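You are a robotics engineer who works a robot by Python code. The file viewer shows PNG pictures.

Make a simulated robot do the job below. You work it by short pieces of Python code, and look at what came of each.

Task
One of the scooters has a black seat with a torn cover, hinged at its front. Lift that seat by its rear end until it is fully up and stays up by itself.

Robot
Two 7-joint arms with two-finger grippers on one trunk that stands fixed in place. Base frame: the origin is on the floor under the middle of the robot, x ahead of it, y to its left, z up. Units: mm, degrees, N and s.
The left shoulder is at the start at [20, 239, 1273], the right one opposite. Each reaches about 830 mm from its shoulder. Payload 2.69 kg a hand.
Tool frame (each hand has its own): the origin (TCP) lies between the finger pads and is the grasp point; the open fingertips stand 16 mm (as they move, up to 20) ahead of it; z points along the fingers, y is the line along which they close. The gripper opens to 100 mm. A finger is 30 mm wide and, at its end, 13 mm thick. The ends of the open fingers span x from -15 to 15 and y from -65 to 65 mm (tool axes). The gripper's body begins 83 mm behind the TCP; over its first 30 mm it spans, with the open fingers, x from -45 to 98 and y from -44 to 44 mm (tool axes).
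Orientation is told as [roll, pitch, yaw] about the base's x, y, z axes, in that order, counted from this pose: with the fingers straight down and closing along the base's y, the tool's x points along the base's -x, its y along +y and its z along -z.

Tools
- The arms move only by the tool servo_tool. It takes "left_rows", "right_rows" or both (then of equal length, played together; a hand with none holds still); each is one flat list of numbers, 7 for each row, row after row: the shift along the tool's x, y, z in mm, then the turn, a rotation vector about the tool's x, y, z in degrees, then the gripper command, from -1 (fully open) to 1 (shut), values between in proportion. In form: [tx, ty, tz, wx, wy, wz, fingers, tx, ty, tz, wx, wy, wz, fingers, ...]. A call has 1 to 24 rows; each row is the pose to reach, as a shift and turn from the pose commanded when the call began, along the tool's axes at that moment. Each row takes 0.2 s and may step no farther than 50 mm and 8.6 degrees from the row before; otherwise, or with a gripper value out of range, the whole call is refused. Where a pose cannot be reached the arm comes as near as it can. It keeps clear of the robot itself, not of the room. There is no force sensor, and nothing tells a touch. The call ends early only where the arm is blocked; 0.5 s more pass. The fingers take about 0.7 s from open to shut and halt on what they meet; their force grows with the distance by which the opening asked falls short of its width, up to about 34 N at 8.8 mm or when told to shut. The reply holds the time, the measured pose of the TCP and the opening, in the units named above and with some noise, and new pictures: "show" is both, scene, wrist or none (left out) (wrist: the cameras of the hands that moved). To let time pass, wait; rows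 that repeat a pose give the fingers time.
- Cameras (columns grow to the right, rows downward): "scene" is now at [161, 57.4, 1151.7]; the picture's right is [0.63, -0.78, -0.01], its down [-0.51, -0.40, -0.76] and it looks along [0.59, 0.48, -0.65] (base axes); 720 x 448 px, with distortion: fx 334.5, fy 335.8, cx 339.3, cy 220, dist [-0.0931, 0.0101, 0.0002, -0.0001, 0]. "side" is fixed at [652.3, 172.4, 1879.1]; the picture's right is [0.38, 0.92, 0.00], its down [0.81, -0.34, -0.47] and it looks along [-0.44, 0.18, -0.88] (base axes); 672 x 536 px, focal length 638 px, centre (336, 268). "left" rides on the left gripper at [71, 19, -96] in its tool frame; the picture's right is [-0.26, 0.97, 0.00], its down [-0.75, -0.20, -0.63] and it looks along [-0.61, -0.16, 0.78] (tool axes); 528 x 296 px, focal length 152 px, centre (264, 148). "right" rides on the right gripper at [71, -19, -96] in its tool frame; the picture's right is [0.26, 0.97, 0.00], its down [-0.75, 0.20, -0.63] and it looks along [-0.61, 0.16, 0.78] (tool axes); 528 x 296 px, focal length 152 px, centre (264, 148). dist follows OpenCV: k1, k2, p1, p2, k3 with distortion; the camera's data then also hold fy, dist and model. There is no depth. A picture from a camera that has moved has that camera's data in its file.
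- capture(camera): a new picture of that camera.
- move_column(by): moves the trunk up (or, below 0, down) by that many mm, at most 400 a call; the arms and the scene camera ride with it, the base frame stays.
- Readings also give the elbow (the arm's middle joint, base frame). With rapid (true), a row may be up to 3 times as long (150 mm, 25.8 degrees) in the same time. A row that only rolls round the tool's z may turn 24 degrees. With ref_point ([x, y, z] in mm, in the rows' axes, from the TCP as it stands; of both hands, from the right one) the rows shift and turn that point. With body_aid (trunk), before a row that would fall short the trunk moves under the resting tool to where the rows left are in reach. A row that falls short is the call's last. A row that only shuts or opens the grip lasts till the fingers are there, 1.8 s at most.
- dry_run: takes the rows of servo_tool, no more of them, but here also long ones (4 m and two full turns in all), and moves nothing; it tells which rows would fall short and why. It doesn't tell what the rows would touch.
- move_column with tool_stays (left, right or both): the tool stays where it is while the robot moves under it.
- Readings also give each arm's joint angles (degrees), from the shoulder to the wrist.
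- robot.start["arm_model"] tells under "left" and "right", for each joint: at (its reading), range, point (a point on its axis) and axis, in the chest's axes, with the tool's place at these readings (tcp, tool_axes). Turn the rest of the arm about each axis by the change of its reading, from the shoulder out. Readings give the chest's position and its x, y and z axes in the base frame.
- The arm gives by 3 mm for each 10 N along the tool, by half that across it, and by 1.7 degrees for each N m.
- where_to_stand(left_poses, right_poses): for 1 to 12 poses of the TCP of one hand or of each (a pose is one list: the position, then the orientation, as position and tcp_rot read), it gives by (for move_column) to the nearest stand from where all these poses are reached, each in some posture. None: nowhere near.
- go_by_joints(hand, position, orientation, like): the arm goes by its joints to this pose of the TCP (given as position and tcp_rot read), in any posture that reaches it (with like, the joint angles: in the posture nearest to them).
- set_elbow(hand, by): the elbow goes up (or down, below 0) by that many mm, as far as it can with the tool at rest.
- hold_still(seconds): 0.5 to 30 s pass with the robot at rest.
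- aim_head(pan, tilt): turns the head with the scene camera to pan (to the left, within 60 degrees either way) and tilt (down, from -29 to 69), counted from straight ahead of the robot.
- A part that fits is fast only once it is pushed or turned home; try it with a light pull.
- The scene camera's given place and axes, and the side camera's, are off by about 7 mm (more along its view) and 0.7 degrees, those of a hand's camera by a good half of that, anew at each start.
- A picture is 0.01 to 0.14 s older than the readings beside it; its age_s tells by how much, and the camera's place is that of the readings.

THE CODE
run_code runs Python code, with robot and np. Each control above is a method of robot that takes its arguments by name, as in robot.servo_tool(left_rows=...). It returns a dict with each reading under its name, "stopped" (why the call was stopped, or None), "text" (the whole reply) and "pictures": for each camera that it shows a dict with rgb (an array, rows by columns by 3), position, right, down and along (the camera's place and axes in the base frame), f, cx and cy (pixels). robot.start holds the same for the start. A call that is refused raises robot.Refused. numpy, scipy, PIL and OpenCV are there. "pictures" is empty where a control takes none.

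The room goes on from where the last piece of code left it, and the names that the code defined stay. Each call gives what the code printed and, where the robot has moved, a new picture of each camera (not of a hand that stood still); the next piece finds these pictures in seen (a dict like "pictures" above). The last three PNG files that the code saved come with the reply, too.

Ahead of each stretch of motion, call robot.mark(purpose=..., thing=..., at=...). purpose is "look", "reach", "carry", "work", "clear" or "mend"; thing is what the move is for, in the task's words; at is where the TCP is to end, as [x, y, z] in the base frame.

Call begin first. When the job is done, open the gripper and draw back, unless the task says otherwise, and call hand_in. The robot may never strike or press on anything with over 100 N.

Request:
begin()

```text
The code runs in /workdir/runs/start0.
clock: 0.0
left_position: [329.6, 495.6, 1381.6]
left_tcp_rot: [-0.2, 0.0, 0.1]
left_opening: 100.0
left_joint angles: [164.4, -1.1, -55.0, 85.0, 14.3, -86.4, -54.7]
left_elbow: [124.3, 257.6, 1581.7]
right_position: [365.2, 20.1, 1326.8]
right_tcp_rot: [-0.2, 0.0, 0.1]
right_opening: 100.2
right_joint angles: [142.2, 8.0, 74.1, 87.8, 140.7, 88.1, -108.7]
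right_elbow: [224.8, -256.2, 1524.7]
trunk travel left (down, up): [-500.0, 190.0]
chest position: [21.7, 1.0, 1272.5]
chest axes: [[0.9999, 0.0, -0.0172], [0.0, 1.0, 0.0], [0.0172, 0.0, 0.9999]]
head pan, tilt: [38.9, 39.9]
at 0 s; pictures: scene, right, left, side
```

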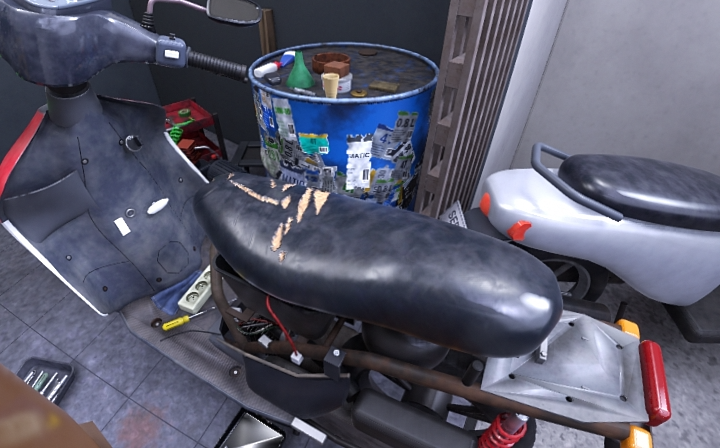

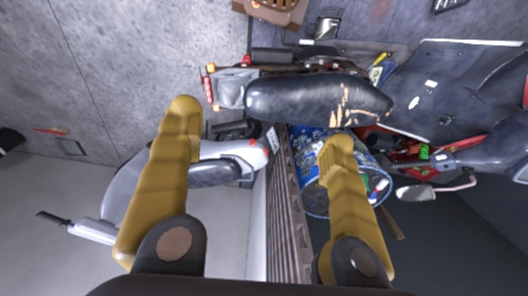

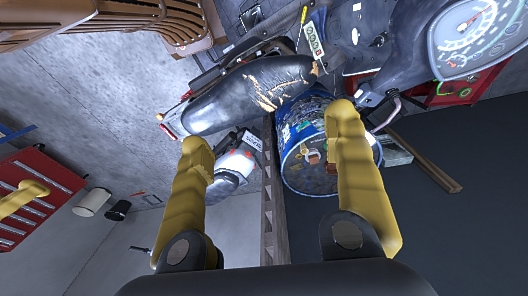

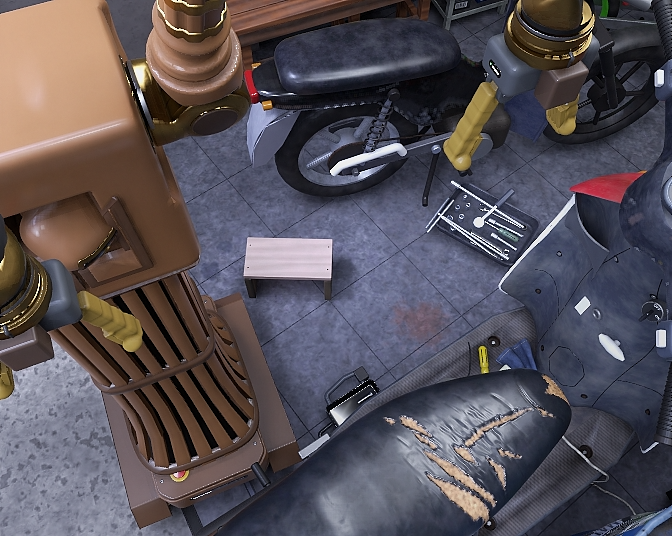

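```python
from PIL import Image
import cv2, json
print(robot.start.keys())
P0 = robot.start['pictures']
for k,v in P0.items():
    print(k, {a:(np.round(b,4).tolist() if isinstance(b,(np.ndarray,list)) else b) for a,b in v.items() if a!='rgb'})
print(robot.start['arm_model'])
def save(p,name,s=2,crop=None):
    im=Image.fromarray(np.asarray(p['rgb']).astype(np.uint8))
    if crop: im=im.crop(crop)
    im=im.resize((int(im.width*s),int(im.height*s)),Image.LANCZOS)
    im.save(name)
save(P0['scene'],'s.png',2)
save(P0['right'],'r.png',5,(180,20,440,180))
save(P0['left'],'l.png',5,(130,0,390,170))
```

```text
dict_keys(['stopped', 'text', 'clock', 'left_position', 'left_tcp_rot', 'left_opening', 'left_joint angles', 'left_elbow', 'right_position', 'right_tcp_rot', 'right_opening', 'right_joint angles', 'right_elbow', 'trunk travel left (down, up)', 'chest position', 'chest axes', 'head pan, tilt', 'pictures', 'arm_model'])
scene {'position': [161.0, 57.4, 1151.7], 'right': [0.6279, -0.7782, -0.0108], 'down': [-0.512, -0.4026, -0.7588], 'along': [0.5861, 0.4819, -0.6513], 'f': 334.5, 'cx': 339.3, 'cy': 220.0, 'fy': 335.8, 'dist': [-0.0931, 0.0101, 0.0002, -0.0001, 0.0], 'model': 'radial', 'age_s': 0.04}
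right {'position': [293.0, 2.5, 1422.8], 'right': [-0.2576, 0.9663, -0.0014], 'down': [0.7513, 0.2012, 0.6285], 'along': [0.6075, 0.1609, -0.7778], 'f': 151.6, 'cx': 264.0, 'cy': 148.0, 'age_s': 0.042}
left {'position': [259.3, 514.5, 1477.2], 'right': [0.2584, 0.9661, -0.0005], 'down': [0.7502, -0.2004, 0.6301], 'along': [0.6086, -0.1632, -0.7765], 'f': 151.6, 'cx': 264.0, 'cy': 148.0, 'age_s': 0.024}
side {'position': [652.3, 172.4, 1879.1], 'right': [0.3829, 0.9238, 0.0], 'down': [0.8145, -0.3376, -0.4719], 'along': [-0.436, 0.1807, -0.8816], 'f': 637.7, 'cx': 336.0, 'cy': 268.0, 'age_s': 0.029}
{'left': {'at': [164.39, -1.11, -55.0, 84.97, 14.3, -86.43, -54.72], 'range': [[-66.0, 170.0], [-23.0, 147.0], [-147.0, 147.0], [2.0, 144.0], [-164.0, 164.0], [-115.0, 115.0], [-172.0, 172.0]], 'point': [[-1.9, 169.7, 0.4], [-1.9, 238.8, 0.4], [22.5, 236.9, 94.0], [96.0, 256.8, 308.5], [157.1, 331.6, 333.1], [274.3, 496.4, 324.2], [276.2, 496.2, 269.2]], 'axis': [[0.0, -1.0, 0.0], [-0.9676, 0.0, 0.2524], [-0.2523, 0.0193, -0.9674], [-0.7898, 0.5735, 0.2175], [-0.579, -0.8142, 0.0442], [0.8154, -0.5782, 0.03], [-0.0349, 0.0026, 0.9994]], 'slides': [False, False, False, False, False, False, False], 'tcp': [281.4, 495.8, 119.3], 'tool_axes': [[-0.9994, 0.0007, -0.0349], [0.0008, 1.0, -0.0026], [0.0349, -0.0026, -0.9994]]}, 'right': {'at': [142.19, 8.04, 74.14, 87.77, 140.71, 88.06, -108.73], 'range': [[-66.0, 170.0], [-23.0, 147.0], [-147.0, 147.0], [2.0, 144.0], [-164.0, 164.0], [-115.0, 115.0], [-172.0, 172.0]], 'point': [[-1.9, -169.8, 0.4], [-1.9, -238.9, 0.4], [55.5, -252.4, 77.1], [198.3, -255.8, 254.3], [246.2, -170.9, 275.4], [311.4, 20.6, 270.3], [313.2, 20.4, 215.3]], 'axis': [[0.0, -1.0, 0.0], [0.8005, 0.0, -0.5993], [0.5935, -0.1399, 0.7926], [-0.7471, 0.2706, 0.6072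], [0.3223, 0.9463, -0.0252], [-0.9464, 0.3214, -0.033], [0.034, -0.0024, -0.9994]], 'slides': [False, False, False, False, False, False, False], 'tcp': [318.3, 20.1, 65.4], 'tool_axes': [[-0.9994, 0.0004, -0.034], [0.0004, 1.0, -0.0024], [0.034, -0.0024, -0.9994]]}}
at 0 s; pictures: s.png, r.png, l.png
```

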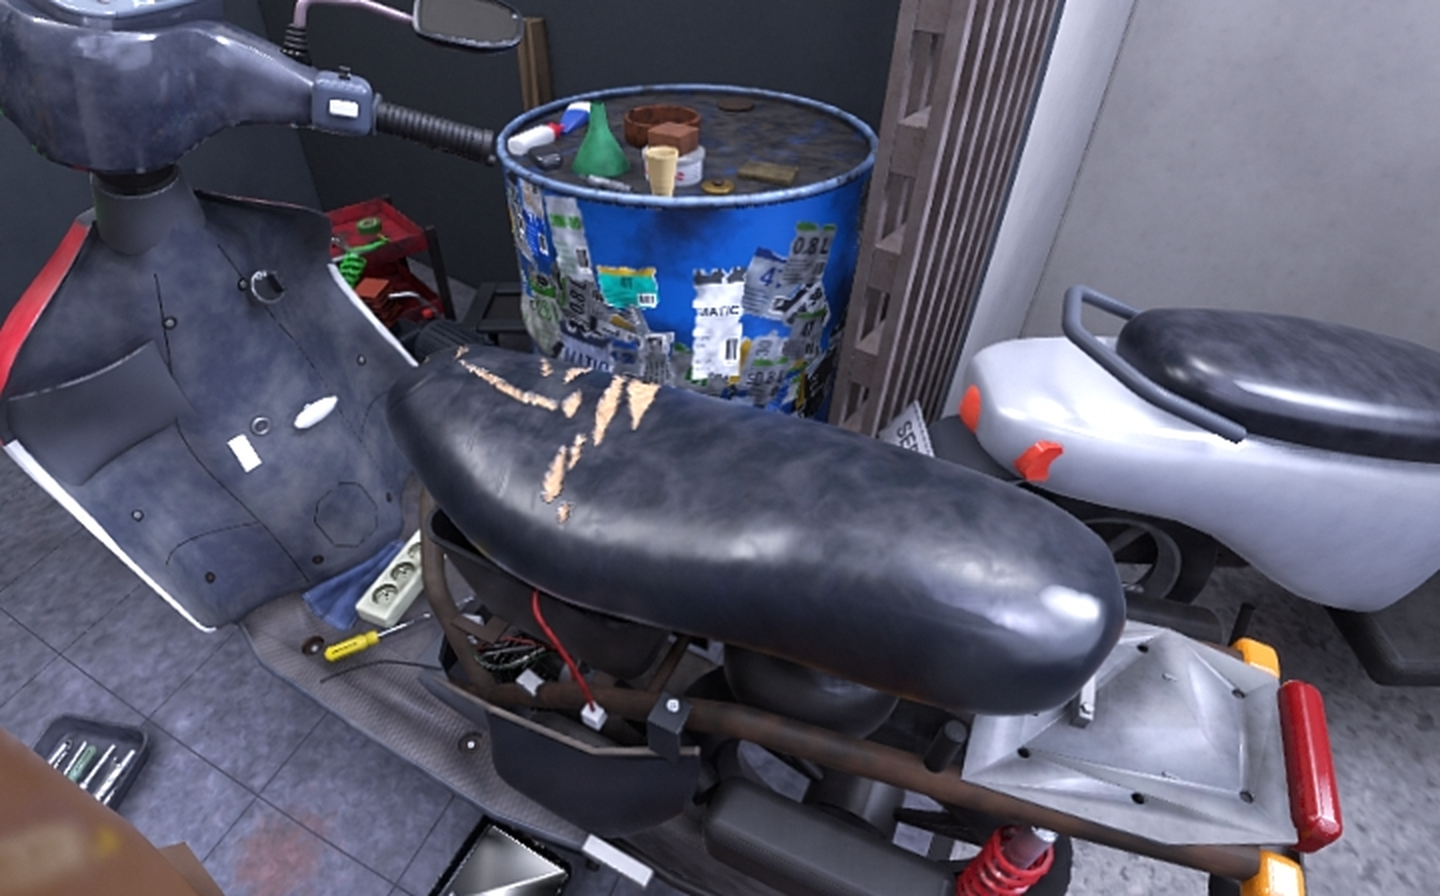

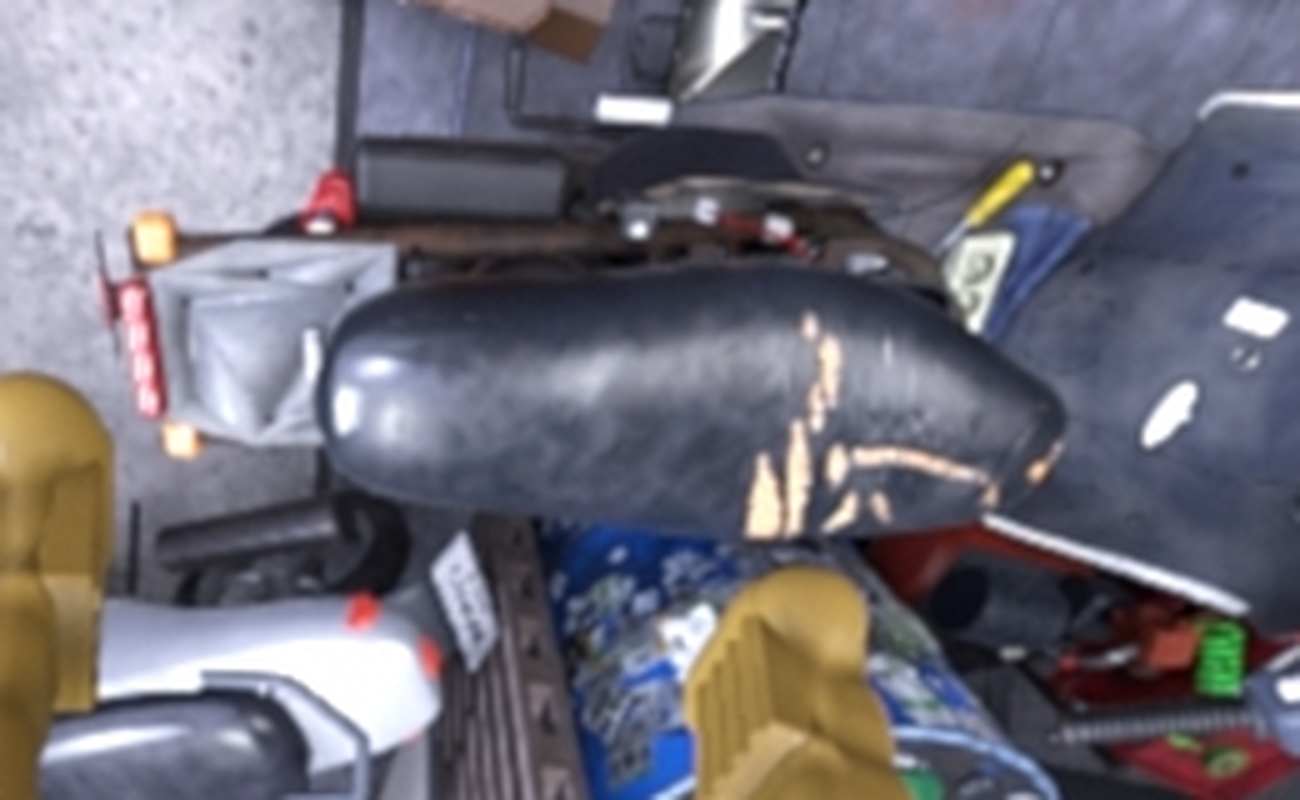

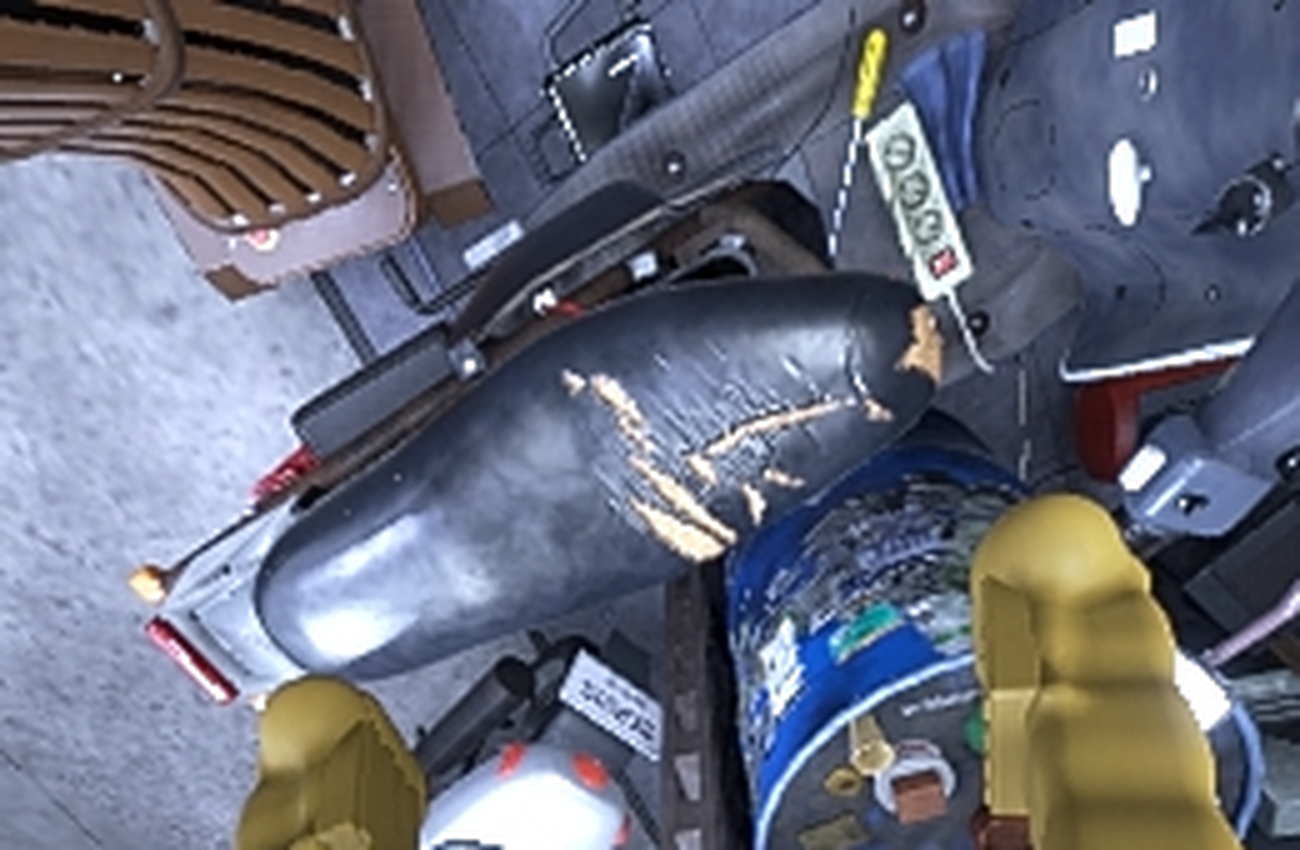

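```python
def Kd(p):
    K=np.array([[p['f'],0,p['cx']],[0,p.get('fy',p['f']),p['cy']],[0,0,1.]])
    d=np.array(p.get('dist',[0,0,0,0,0]),float)
    return K,d
def Rm(p): return np.array([p['right'],p['down'],p['along']],float)
def ray(p,u,v):
    K,d=Kd(p)
    xy=cv2.undistortPointsIter(np.array([[[u,v]]],float),K,d,None,None,(3,100,1e-9))[0,0]
    r=Rm(p).T@np.array([xy[0],xy[1],1.]); return np.array(p['position'],float), r/np.linalg.norm(r)
def proj(p,X):
    K,d=Kd(p); X=np.atleast_2d(np.array(X,float))
    c=(X-np.array(p['position']))@Rm(p).T
    uv,_=cv2.projectPoints(c,np.zeros(3),np.zeros(3),K,d)
    return uv.reshape(-1,2)
def tri(obs):
    A=np.zeros((3,3));b=np.zeros(3)
    rs=[ray(*o) for o in obs]
    for o,r in rs:
        M=np.eye(3)-np.outer(r,r);A+=M;b+=M@o
    X=np.linalg.solve(A,b)
    return np.round(X,1),[round(float(np.linalg.norm(np.cross(X-o,r))),1) for o,r in rs]
def onz(p,u,v,z):
    o,r=ray(p,u,v); return o+r*(z-o[2])/r[2]
S,Rr,Ll,Sd=P0['scene'],P0['right'],P0['left'],P0['side']
s=lambda u,v:(S,u/2-.25,v/2-.25)
r=lambda u,v:(Rr,180+u/5-.4,20+v/5-.4)
l=lambda u,v:(Ll,130+u/5-.4,v/5-.4)
sd=lambda u,v:(Sd,u,v)
F={
'tear near end':[s(563,513),r(810,325),l(573,381),sd(389,421)],
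'tear mid blob':[s(571,404),r(836,465),l(702,468),sd(464,455)],
'front small tear':[s(461,353),r(991,495),l(877,411),sd(547,413)],
'bracket bolt':[s(672,706),r(638,226),l(467,358)],
'white connector':[s(594,716),r(707,210),l(545,300)],
'near orange':[s(1280,880),r(153,238),l(147,583)],
'far orange':[s(1258,657),r(181,440)],
'tail lamp center':[s(1310,762),r(140,347),l(190,660)],
'latch near end':[s(1083,712),r(313,335)],
'floor bolt':[s(470,744),r(817,155),l(674,163)],
'screwdriver':[s(350,646),r(1003,193),l(871,73),sd(483,360)],
'white oval':[s(316,412),r(1170,414),l(1125,183),sd(611,347)],
'white sticker':[s(244,453),r(1256,317),l(1134,35),sd(583,305)],
'switch':[s(343,107),r(1290,688),l(1143,468)],
}
for k,v in F.items(): print(k,*tri(v))
save(Sd,'sd.png',4,(330,330,672,536))
save(S,'s2.png',5,(440,230,700,448))
save(S,'s3.png',5,(160,150,400,400))
```

```text
tear near end [405.8 381.1 731.7] [6.1, 5.6, 4.2, 7.4]
tear mid blob [511.9 476.9 739.1] [8.0, 3.5, 2.9, 8.1]
front small tear [502.2 647.7 737.9] [7.6, 4.8, 4.6, 7.2]
bracket bolt [386.  250.5 580.1] [3.8, 3.7, 3.2]
white connector [362.6 337.1 496.3] [4.3, 2.4, 6.4]
near orange [ 500.7 -193.3  660.6] [4.0, 4.0, 3.6]
far orange [ 689.5 -155.6  659.6] [3.7, 3.7]
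tail lamp center [ 597.9 -197.7  675.8] [5.2, 4.9, 6.1]
latch near end [546.  -38.5 658.3] [3.2, 3.2]
floor bolt [286.5 507.6 316.7] [5.6, 4.7, 6.2]
screwdriver [266.3 743.9 330.2] [10.8, 6.6, 5.3, 12.7]
white oval [408.2 922.1 578.1] [9.4, 4.1, 3.1, 9.9]
white sticker [299.  919.6 577.9] [9.7, 4.5, 4.2, 9.2]
switch [500.6 761.9 988.5] [6.5, 6.3, 0.9]
at 0 s; pictures: sd.png, s2.png, s3.png
```

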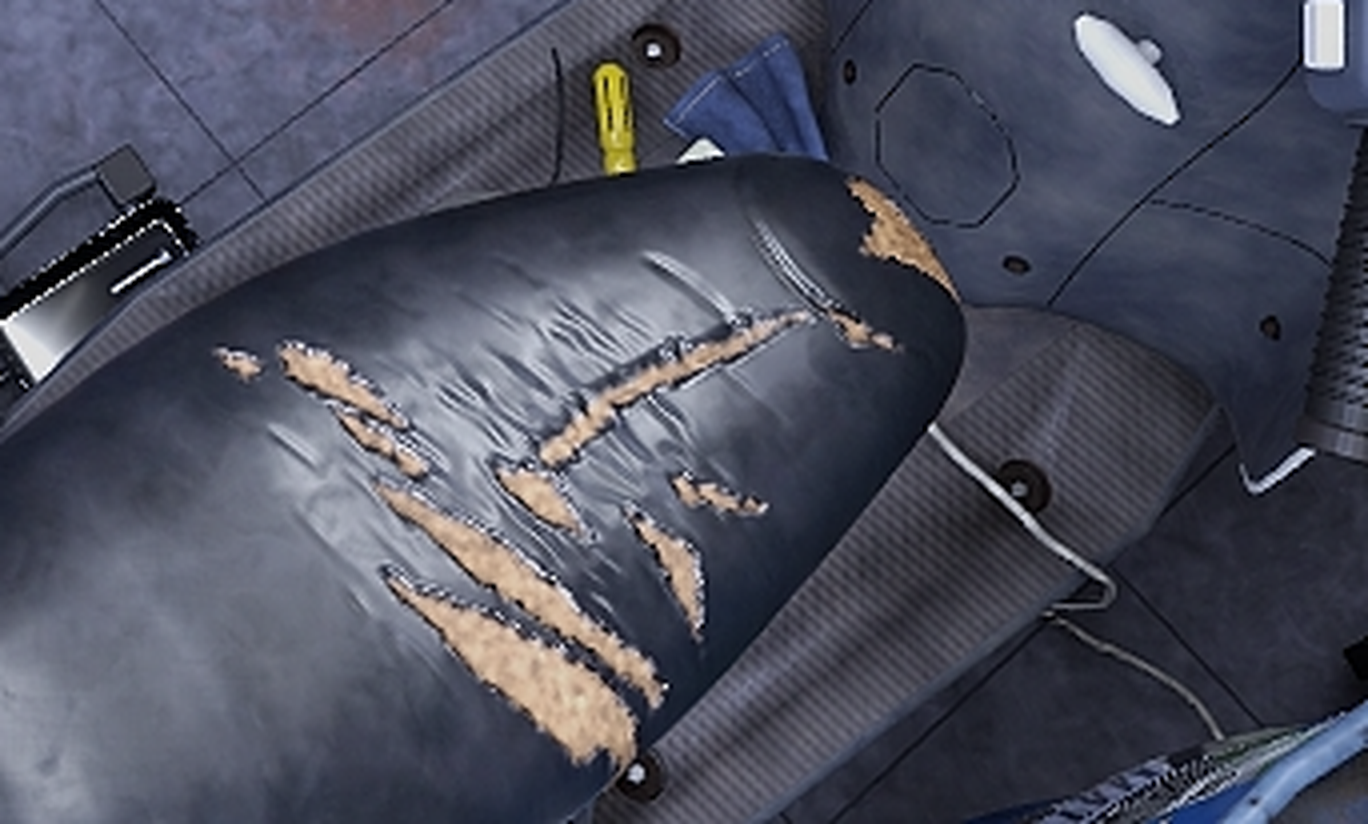

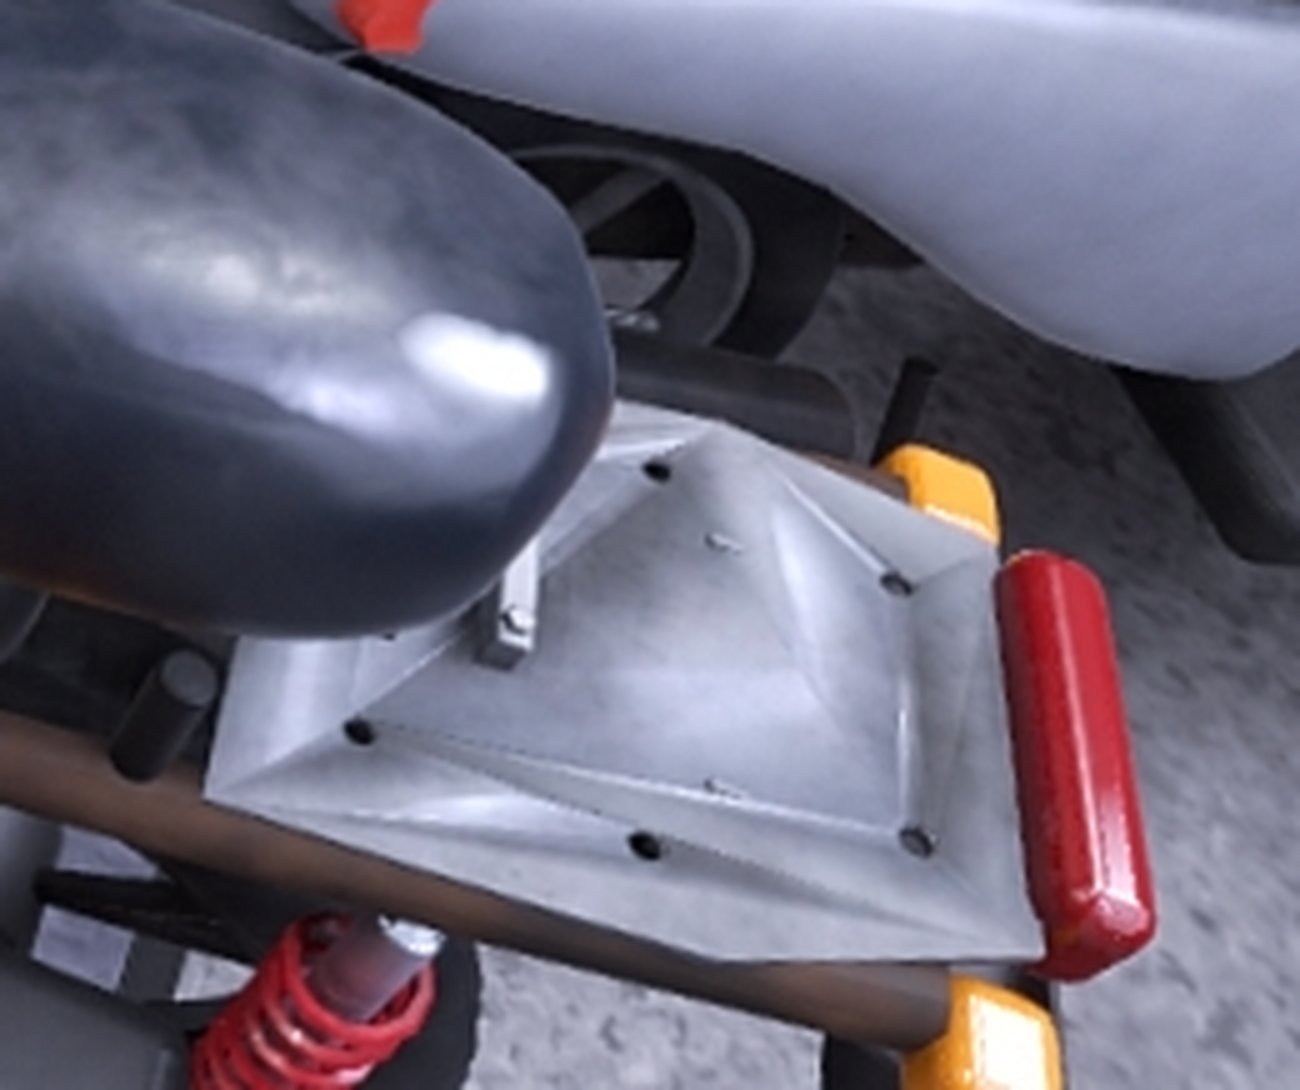

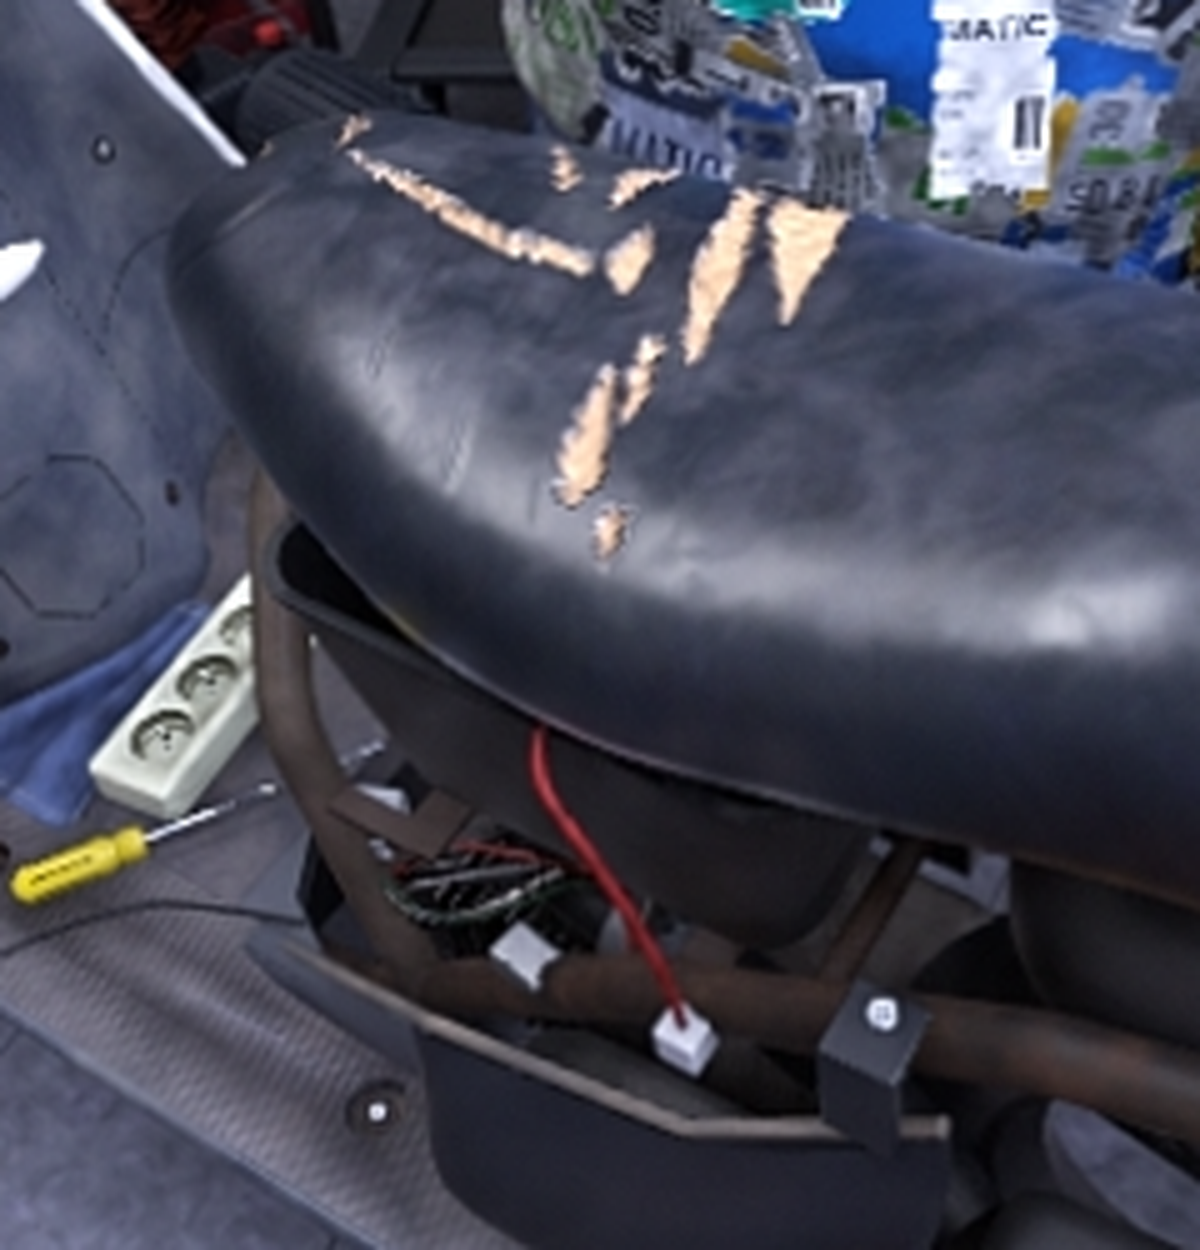

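```python
def avg(cam,n=6):
    ps=[robot.capture(camera=cam)['pictures'][cam] for _ in range(n)]
    p=dict(ps[0]); p['rgb']=np.mean([np.asarray(q['rgb'],float) for q in ps],0)
    for k in ['position','right','down','along']: p[k]=np.mean([q[k] for q in ps],0)
    return p
A0={c:avg(c,4) for c in ['scene','right','left','side']}
def zoom(p,name,s,crop,gamma=1.0,grid=10,marks=None):
    a=np.clip(np.asarray(p['rgb'],float)/255,0,1)**gamma*255
    x0,y0,x1,y1=crop
    im=cv2.resize(a[y0:y1,x0:x1].astype(np.uint8),None,fx=s,fy=s,interpolation=cv2.INTER_CUBIC)
    if grid:
        for x in range((x0//grid+1)*grid,x1,grid):
            X=int((x-x0+.5)*s); cv2.line(im,(X,0),(X,8),(255,255,0),1); cv2.putText(im,str(x),(X-12,20),0,.4,(255,255,0),1)
        for y in range((y0//grid+1)*grid,y1,grid):
            Y=int((y-y0+.5)*s); cv2.line(im,(0,Y),(8,Y),(255,255,0),1); cv2.putText(im,str(y),(10,Y+4),0,.4,(255,255,0),1)
    if marks is not None:
        for X,col in marks:
            for u,v in proj(p,X):
                if abs(u)<5000 and abs(v)<5000: cv2.circle(im,(int((u-x0+.5)*s),int((v-y0+.5)*s)),2,col,-1)
    Image.fromarray(im).save(name)
zoom(A0['right'],'r.png',10,(195,50,305,135),.7)
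zoom(A0['left'],'l.png',10,(150,70,260,155),.7)
zoom(A0['scene'],'s.png',4,(330,220,700,448),.6,20)
```

```text
at 0 s; pictures: r.png, l.png, s.png
```

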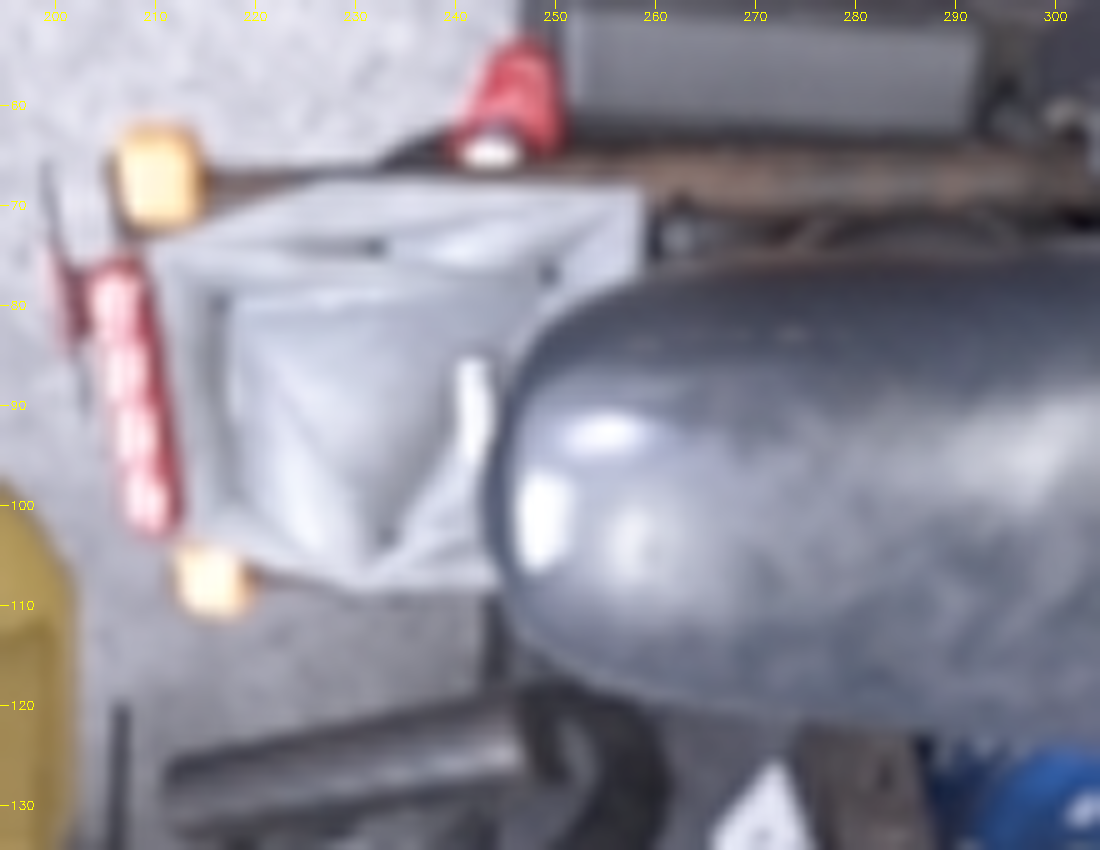

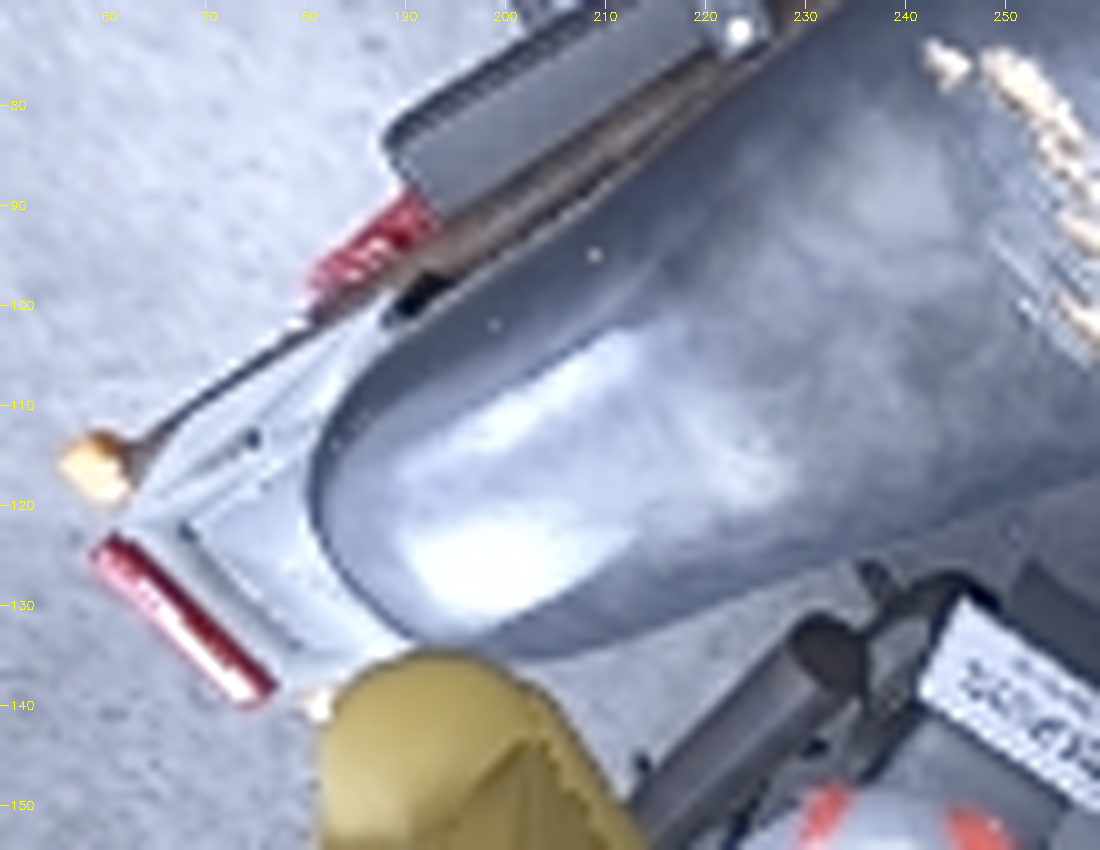

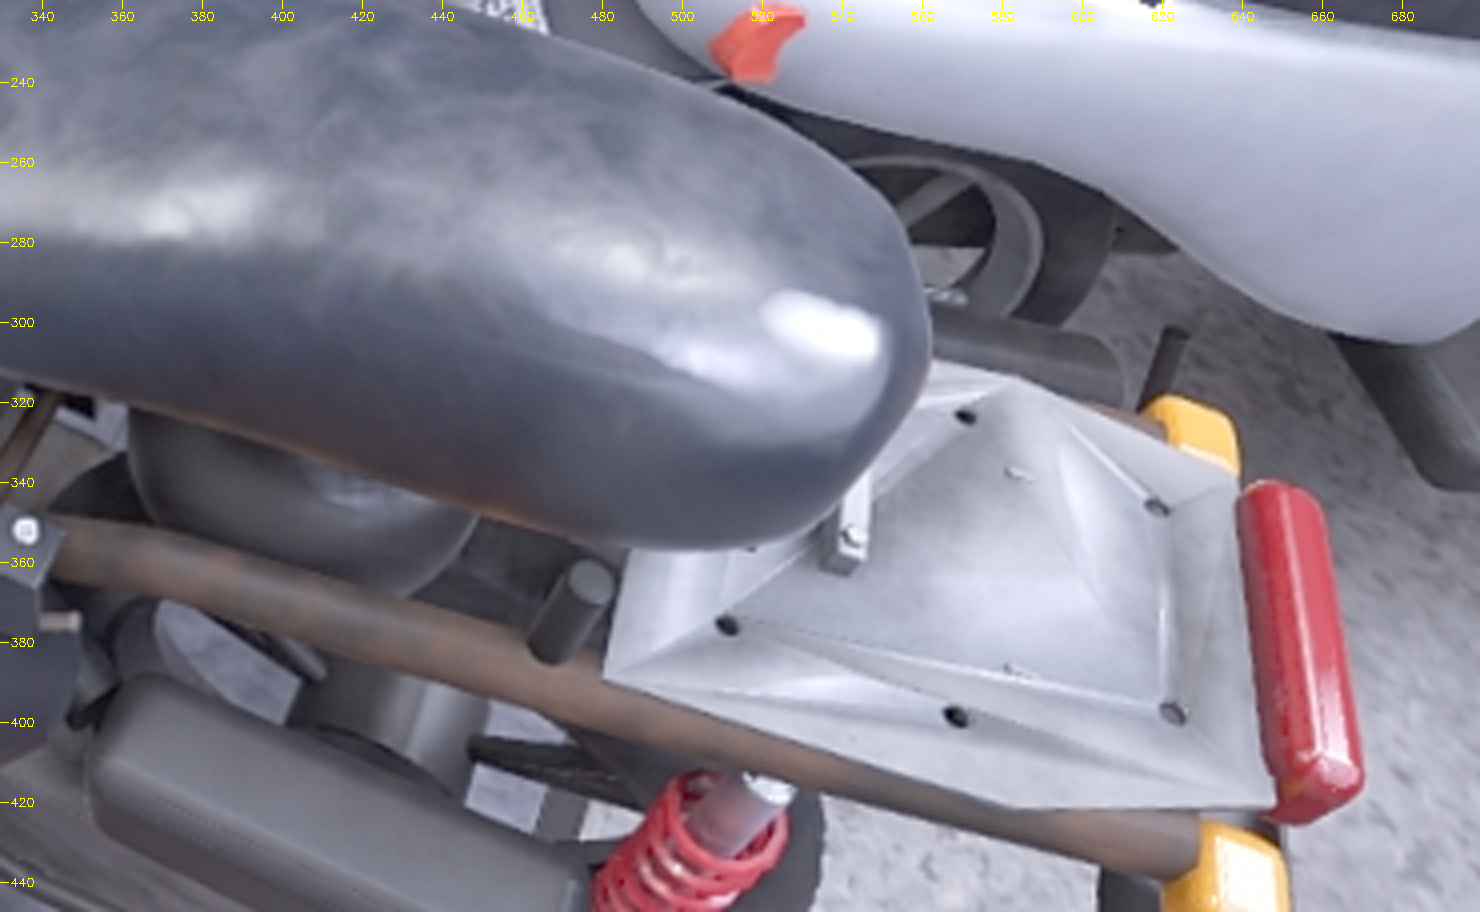

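```python
from scipy.optimize import least_squares
from scipy.spatial.transform import Rotation as Rot
CAM={'S':A0['scene'],'R':A0['right'],'L':A0['left'],'D':A0['side']}
z_=lambda c,x0,y0,s:(lambda X,Y:(c,x0+X/s-.5+.5/s,y0+Y/s-.5+.5/s))
s1=z_('S',0,0,2); r1=z_('R',180,20,5); l1=z_('L',130,0,5); d0=z_('D',0,0,1)
s4=z_('S',330,220,4); r10=z_('R',195,50,10); l10=z_('L',150,70,10); d4=z_('D',330,330,4); s5=z_('S',160,150,5)
OBS={
'tear near end':[s5(610,532),r1(810,325),l10(947,62),d4(239,363)],
'tear mid blob':[s5(630,260),r1(836,465),l1(702,468),d4(540,497)],
'front small tear':[s5(353,128),r1(991,495),l1(877,411),d4(862,333)],
'tear3':[s5(565,170),r1(880,507),l1(783,479),d4(718,497)],
'tear4':[s5(638,185),r1(843,512),l1(753,502),d4(672,565)],
'bracket bolt':[s4(26,530),r1(638,226),l10(739,31)],
'white connector':[s5(685,1043),r1(707,210),l1(545,300)],
'near orange':[r10(158,178),l10(95,468)],
'far orange':[s4(1195,432),r10(213,580)],
'floor bolt':[s5(377,1111),r1(817,155),l1(674,163)],
'floor bolt2':[s1(313,646),r1(1047,172),l1(912,17),d4(654,50)],
'floor bolt3':[l1(980,323),d4(1019,488)],
'screwdriver':[s5(78,865),r1(1003,193),l1(871,73)],
'white oval':[s1(316,412),r1(1170,414),l1(1125,183),d4(1127,68)],
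'white sticker':[s1(244,453),r1(1256,317),l1(1134,35),d0(583,305)],
'switch':[s1(343,107),l1(1143,468),d4(1324,33)],
'hA':[s4(727,625),r10(548,274)],
'hB':[s4(957,716),r10(375,248),l10(252,438)],
'hC':[s4(1173,712),r10(222,300),l10(186,531)],
'hE':[s4(965,415),r10(387,535)],
'plate corner':[s4(604,677),r10(643,188)],
'post top':[s4(591,583),r10(680,238)],
'shock top':[s4(770,790),r10(492,150)],
'latch':[s4(850,545),r10(472,368)],
}
def adj(p,d):
    q=dict(p); R=Rot.from_rotvec(np.radians(d[3:])).as_matrix()
    q['position']=np.array(p['position'])+d[:3]
    for k in['right','down','along']: q[k]=R@np.array(p[k])
    return q
def bundle(CAM,OBS,sig):
    names=list(OBS); cn=list(CAM)
    X0=np.array([tri([(CAM[c],u,v) for c,u,v in OBS[n]])[0] for n in names])
    def res(x):
        C={c:adj(CAM[c],x[6*i:6*i+6]) for i,c in enumerate(cn)}; X=x[6*len(cn):].reshape(-1,3); o=[]
        for n,P in zip(names,X):
            for c,u,v in OBS[n]: o+=list((proj(C[c],P)[0]-[u,v])/(.4 if c[0] in'RL' else .7))
        for i,c in enumerate(cn): o+=list(x[6*i:6*i+3]/sig[c][0])+list(x[6*i+3:6*i+6]/sig[c][1])
        return np.array(o)
    so=least_squares(res,np.r_[np.zeros(6*len(cn)),X0.ravel()],loss='soft_l1')
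    x=so.x; print('rms',np.sqrt(np.mean(so.fun**2)))
    for i,c in enumerate(cn): print(c,np.round(x[6*i:6*i+6],2))
    return {c:adj(CAM[c],x[6*i:6*i+6]) for i,c in enumerate(cn)},dict(zip(names,x[6*len(cn):].reshape(-1,3))),{c:x[6*i:6*i+6] for i,c in enumerate(cn)}
C,PT,DL=bundle(CAM,OBS,{'S':(5,.5),'D':(5,.5),'R':(3,.3),'L':(3,.3)})
for k,v in PT.items(): print(k,np.round(v,1))
hD=onz(C['S'],*s4(1157,506)[1:],PT['hC'][2]); print('hD',hD)
for a,b in[(PT['hC'],hD),(PT['hB'],PT['hE']),(PT['near orange'],PT['far orange']),(PT['floor bolt2'],PT['floor bolt3'])]:
    d=b-a; print('mid',np.round((a+b)/2,1),'ang',np.degrees(np.arctan2(d[1],d[0])),np.linalg.norm(d))
```

```text
rms 0.4215181413246232
S [-0.22 -0.4   0.05 -0.48 -0.16 -0.31]
R [ 1.64 -0.23 -0.31 -0.04 -0.18  0.03]
L [-0.71  0.7   0.55  0.03  0.28 -0.07]
D [-1.99 -0.86 -0.7   0.26  0.11  0.21]
tear near end [405.2 380.9 730.8]
tear mid blob [511.2 476.8 738.3]
front small tear [501.3 646.  738.7]
tear3 [541.4 550.  735.2]
tear4 [557.9 518.6 731.8]
bracket bolt [390.3 249.  574.7]
white connector [364.1 335.8 485.5]
near orange [ 501.2 -195.6  660.8]
far orange [ 690.1 -158.2  664.4]
floor bolt [288.5 508.3 303.8]
floor bolt2 [230.1 797.8 309.6]
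floor bolt3 [563.8 867.5 301.7]
screwdriver [265.2 747.1 323.3]
white oval [408.1 925.5 572.7]
white sticker [298.6 922.9 572.3]
switch [500.6 764.2 985.6]
hA [503.6 -17.  634.2]
hB [508.4 -98.4 652.5]
hC [ 545.7 -162.7  668.9]
hE [646.2 -71.5 654.5]
plate corner [454.8  15.9 633.9]
post top [462.   36.8 674.8]
shock top [461.  -55.1 616.9]
latch [548.3 -43.6 660. ]
hD [ 635.4622897  -145.73156582  668.85933468]
mid [ 590.6 -154.2  668.9] ang 10.724077666393882 91.39483541151492
mid [577.3 -84.9 653.5] ang 11.068779543718918 140.38537844951313
mid [ 595.7 -176.9  662.6] ang 11.195107501625913 192.67668395979868
mid [397.  832.6 305.6] ang 11.795533411692738 340.9701531867384
at 0 s; pictures: none, as the robot has not moved
```

```python
th=np.radians(11.14)
O=np.array([577.6,-85.0,0]); ea=np.array([-np.sin(th),np.cos(th),0]); eb=np.array([np.cos(th),np.sin(th),0]); ez=np.array([0,0,1.])
def W(a,b,z): return O+np.multiply.outer(a,ea)+np.multiply.outer(b,eb)+np.multiply.outer(z,ez)
def Sc(X): X=np.array(X)-O; return np.stack([X@ea,X@eb,X@ez],-1)
for k,v in PT.items(): print(k,np.round(Sc(v)))
SIL={'S':[s1(*p)[1:] for p in [(387,412),(388,400),(395,385),(420,368),(450,352),(470,347),(520,352),(580,365),(640,380),(700,394),(780,414),(860,436),(940,460),(1020,488),(1070,513),(1100,537),(1116,565),(1125,605),(1122,630),(1105,660),(1080,690),(1055,707),(1020,714),(980,714),(940,708),(880,690),(800,666),(720,642),(650,624),(580,604),(530,585),(490,560),(450,520),(415,470),(392,430)]],
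'R':[r1(*p)[1:] for p in [(317,400),(322,365),(340,325),(370,300),(420,285),(520,276),(620,272),(720,262),(800,263),(870,280),(940,315),(1000,358),(1050,392),(1067,420),(1060,452),(1035,490),(1000,510),(950,524),(870,535),(780,540),(680,535),(560,520),(450,508),(390,495),(345,472),(324,440)]],
'L':[l1(*p)[1:] for p in [(254,600),(265,560),(300,520),(370,475),(450,410),(530,350),(600,312),(680,290),(780,278),(860,272),(905,282),(935,315),(943,370),(925,410),(880,450),(800,495),(720,555),(620,595),(520,628),(440,658),(380,678),(330,677),(290,658),(265,630)]],
'D':[d4(*p)[1:] for p in [(0,440),(100,365),(200,298),(330,243),(480,202),(620,175),(770,153),(830,165),(890,205),(940,265),(966,330),(955,390),(900,460),(800,580),(700,685),(620,775),(570,824)]]+[(470,2000),(-1000,2000),(-1000,536),(212,536),(260,494),(300,461)]}
aa,bb,zz=np.meshgrid(np.arange(0,820,4.),np.arange(0,200,4.),np.arange(600,860,4.),indexing='ij')
ok=np.ones(aa.shape,bool)
for c,poly in SIL.items():
    m=np.zeros((2400,3000),np.uint8); cv2.fillPoly(m,[np.round((np.array(poly)+.5)*4).astype(np.int32)],1)
    for sg in(1,-1):
        uv=np.round((proj(C[c],W(aa.ravel(),sg*bb.ravel(),zz.ravel()))+.5)*4).astype(int)
        ins=(uv[:,0]>=0)&(uv[:,0]<3000)&(uv[:,1]>=0)&(uv[:,1]<2140)
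        v=np.ones(len(uv),bool); v[ins]=m[uv[ins,1],uv[ins,0]]>0
        ok&=v.reshape(aa.shape)
wid=(ok*(bb+4)).max(1)
img=cv2.applyColorMap((wid.T[::-1]*1.5).astype(np.uint8),cv2.COLORMAP_TURBO)[:,:,::-1]
Image.fromarray(cv2.resize(img,None,fx=7,fy=7,interpolation=0)).save('hull.png')
for i in list(range(6,40,2))+list(range(40,205,8)):
    if ok[i].any():
        w=wid[i]; zs=zz[0,0]; j=np.where(w>=w.max()-4)[0]
        print(aa[i,0,0],'halfw',w.max()-2,'at z',zs[j[0]],zs[j[-1]],'centre z range',zs[w>0].min(),zs[w>0].max())
```

```text
tear near end [490. -79. 731.]
tear mid blob [564.  43. 738.]
front small tear [732.  66. 739.]
tear3 [630.  87. 735.]
tear4 [596.  97. 732.]
bracket bolt [ 364. -119.  575.]
white connector [ 454. -128.  485.]
near orange [-94. -96. 661.]
far orange [-94.  96. 664.]
floor bolt [ 638. -169.  304.]
floor bolt2 [ 933. -170.  310.]
floor bolt3 [937. 170. 302.]
screwdriver [ 877. -146.  323.]
white oval [1024.   29.  573.]
white sticker [1043.  -79.  572.]
switch [848.  89. 986.]
hA [ 81. -60. 634.]
hB [  0. -70. 653.]
hC [-70. -46. 669.]
hE [  0.  70. 655.]
plate corner [ 123. -101.  634.]
post top [142. -90. 675.]
shock top [  52. -109.  617.]
latch [ 46. -21. 660.]
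64.0 halfw 22.0 at z 700.0 748.0 centre z range 616.0 756.0
72.0 halfw 38.0 at z 676.0 752.0 centre z range 604.0 768.0
80.0 halfw 54.0 at z 708.0 752.0 centre z range 600.0 776.0
88.0 halfw 62.0 at z 712.0 740.0 centre z range 600.0 788.0
96.0 halfw 66.0 at z 700.0 744.0 centre z range 600.0 796.0
104.0 halfw 70.0 at z 688.0 748.0 centre z range 600.0 808.0
112.0 halfw 74.0 at z 692.0 752.0 centre z range 600.0 816.0
120.0 halfw 78.0 at z 700.0 760.0 centre z range 600.0 828.0
128.0 halfw 78.0 at z 684.0 776.0 centre z range 600.0 832.0
136.0 halfw 82.0 at z 688.0 772.0 centre z range 600.0 832.0
144.0 halfw 82.0 at z 680.0 776.0 centre z range 600.0 836.0
152.0 halfw 86.0 at z 688.0 764.0 centre z range 600.0 836.0
160.0 halfw 86.0 at z 680.0 772.0 centre z range 600.0 840.0
192.0 halfw 90.0 at z 680.0 772.0 centre z range 600.0 840.0
224.0 halfw 94.0 at z 692.0 768.0 centre z range 600.0 840.0
256.0 halfw 94.0 at z 676.0 768.0 centre z range 600.0 840.0
288.0 halfw 98.0 at z 676.0 768.0 centre z range 600.0 840.0
320.0 halfw 102.0 at z 676.0 760.0 centre z range 600.0 840.0
352.0 halfw 106.0 at z 672.0 756.0 centre z range 600.0 836.0
384.0 halfw 110.0 at z 668.0 752.0 centre z range 600.0 836.0
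416.0 halfw 114.0 at z 668.0 748.0 centre z range 600.0 832.0
448.0 halfw 114.0 at z 660.0 744.0 centre z range 600.0 832.0
480.0 halfw 118.0 at z 672.0 736.0 centre z range 600.0 828.0
512.0 halfw 114.0 at z 648.0 736.0 centre z range 600.0 824.0
544.0 halfw 110.0 at z 644.0 728.0 centre z range 600.0 824.0
576.0 halfw 102.0 at z 644.0 728.0 centre z range 600.0 820.0
608.0 halfw 94.0 at z 640.0 720.0 centre z range 600.0 812.0
640.0 halfw 82.0 at z 636.0 724.0 centre z range 600.0 808.0
672.0 halfw 70.0 at z 636.0 716.0 centre z range 600.0 792.0
704.0 halfw 54.0 at z 620.0 724.0 centre z range 600.0 772.0
736.0 halfw 42.0 at z 628.0 716.0 centre z range 600.0 748.0
768.0 halfw 26.0 at z 628.0 708.0 centre z range 600.0 724.0
800.0 halfw 2.0 at z 600.0 856.0 centre z range 636.0 644.0
at 0 s; pictures: hull.png
```

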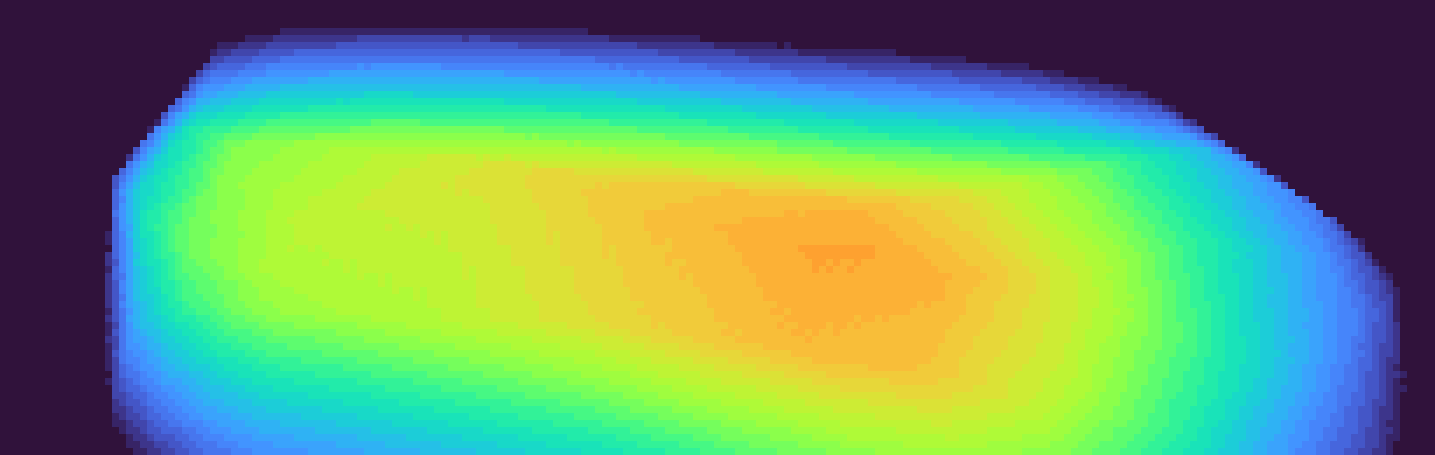

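```python
from scipy.interpolate import PchipInterpolator as PI
def dens(poly,step):
    poly=np.array(poly); out=[]
    for p,q in zip(poly[:-1],poly[1:]):
        n=max(1,int(np.linalg.norm(q-p)/step)); out+=[p+(q-p)*t/n for t in range(n)]
    return np.array(out)
SP={'S':np.array(SIL['S']),'R':np.array(SIL['R']),'L':np.array(SIL['L']),'D':np.array(SIL['D'][:17]+SIL['D'][-3:])}
RAYS=[(c,)+ray(C[c],u,v) for c in SP for u,v in SP[c]]
RO=np.array([Sc(o) for c,o,r_ in RAYS]); RD=np.array([Sc(O+r_) for c,o,r_ in RAYS])
kn=np.array([0,.15,.35,.55,.7,.85,1.])
def field(x,P):
    a0,a1,b0,b1,n,m0,m1=x[:7]; w=PI(kn,x[7:14]); zt=PI(kn,x[14:21]); zb=PI(kn,x[21:28])
    t=(P[...,0]-a0)/(a1-a0); tc=np.clip(t,0,1)
    b=P[...,1]-(b0+(b1-b0)*t); h=(zt(tc)-zb(tc))/2; zc=(zt(tc)+zb(tc))/2
    e0=np.clip((a0+m0-P[...,0])/m0,0,None); e1=np.clip((P[...,0]-a1+m1)/m1,0,None)
    q=(np.abs(b/w(tc))**n+np.abs((P[...,2]-zc)/h)**n+e0**2.6+e1**2.6)**(1/n)
    return (q-1)*60
ts=np.arange(350,1400,3.)
PR=RO[:,None]+RD[:,None]*ts[None,:,None]
surf=np.array([Sc(PT[k]) for k in['tear near end','tear mid blob','front small tear','tear3','tear4']])
def res(x):
    o=list(field(x,PR).min(1))+list(field(x,surf))
    o+=list(np.diff(x[7:14],2)*.05)+list(np.diff(x[14:21],2)*.1)+list(np.diff(x[21:28],2)*.15)+[(x[4]-3)*4,(x[5]-80)*.03,(x[6]-60)*.03]+list((x[14:21]-x[21:28]-90)*.05)
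    return np.array(o)
x0=np.r_[60,780,0,20,3,80,60,[95,100,115,130,125,100,70],[790,790,775,755,745,745,745],[700,695,685,670,660,655,655]]
so=least_squares(res,x0,loss='soft_l1',f_scale=2); xs=so.x
print(np.sqrt(np.mean(so.fun**2))); print(np.round(xs[:7],1)); print(np.round(xs[7:].reshape(3,7)))
```

```text
1.7681144529957091
[ 65.1 790.9   1.2  31.4   3.7 263.5 499.7]
[[103. 103. 113. 137. 136. 117. 113.]
 [808. 788. 763. 737. 740. 750. 762.]
 [671. 660. 651. 635. 620. 625. 633.]]
at 0 s; pictures: none, as the robot has not moved
```

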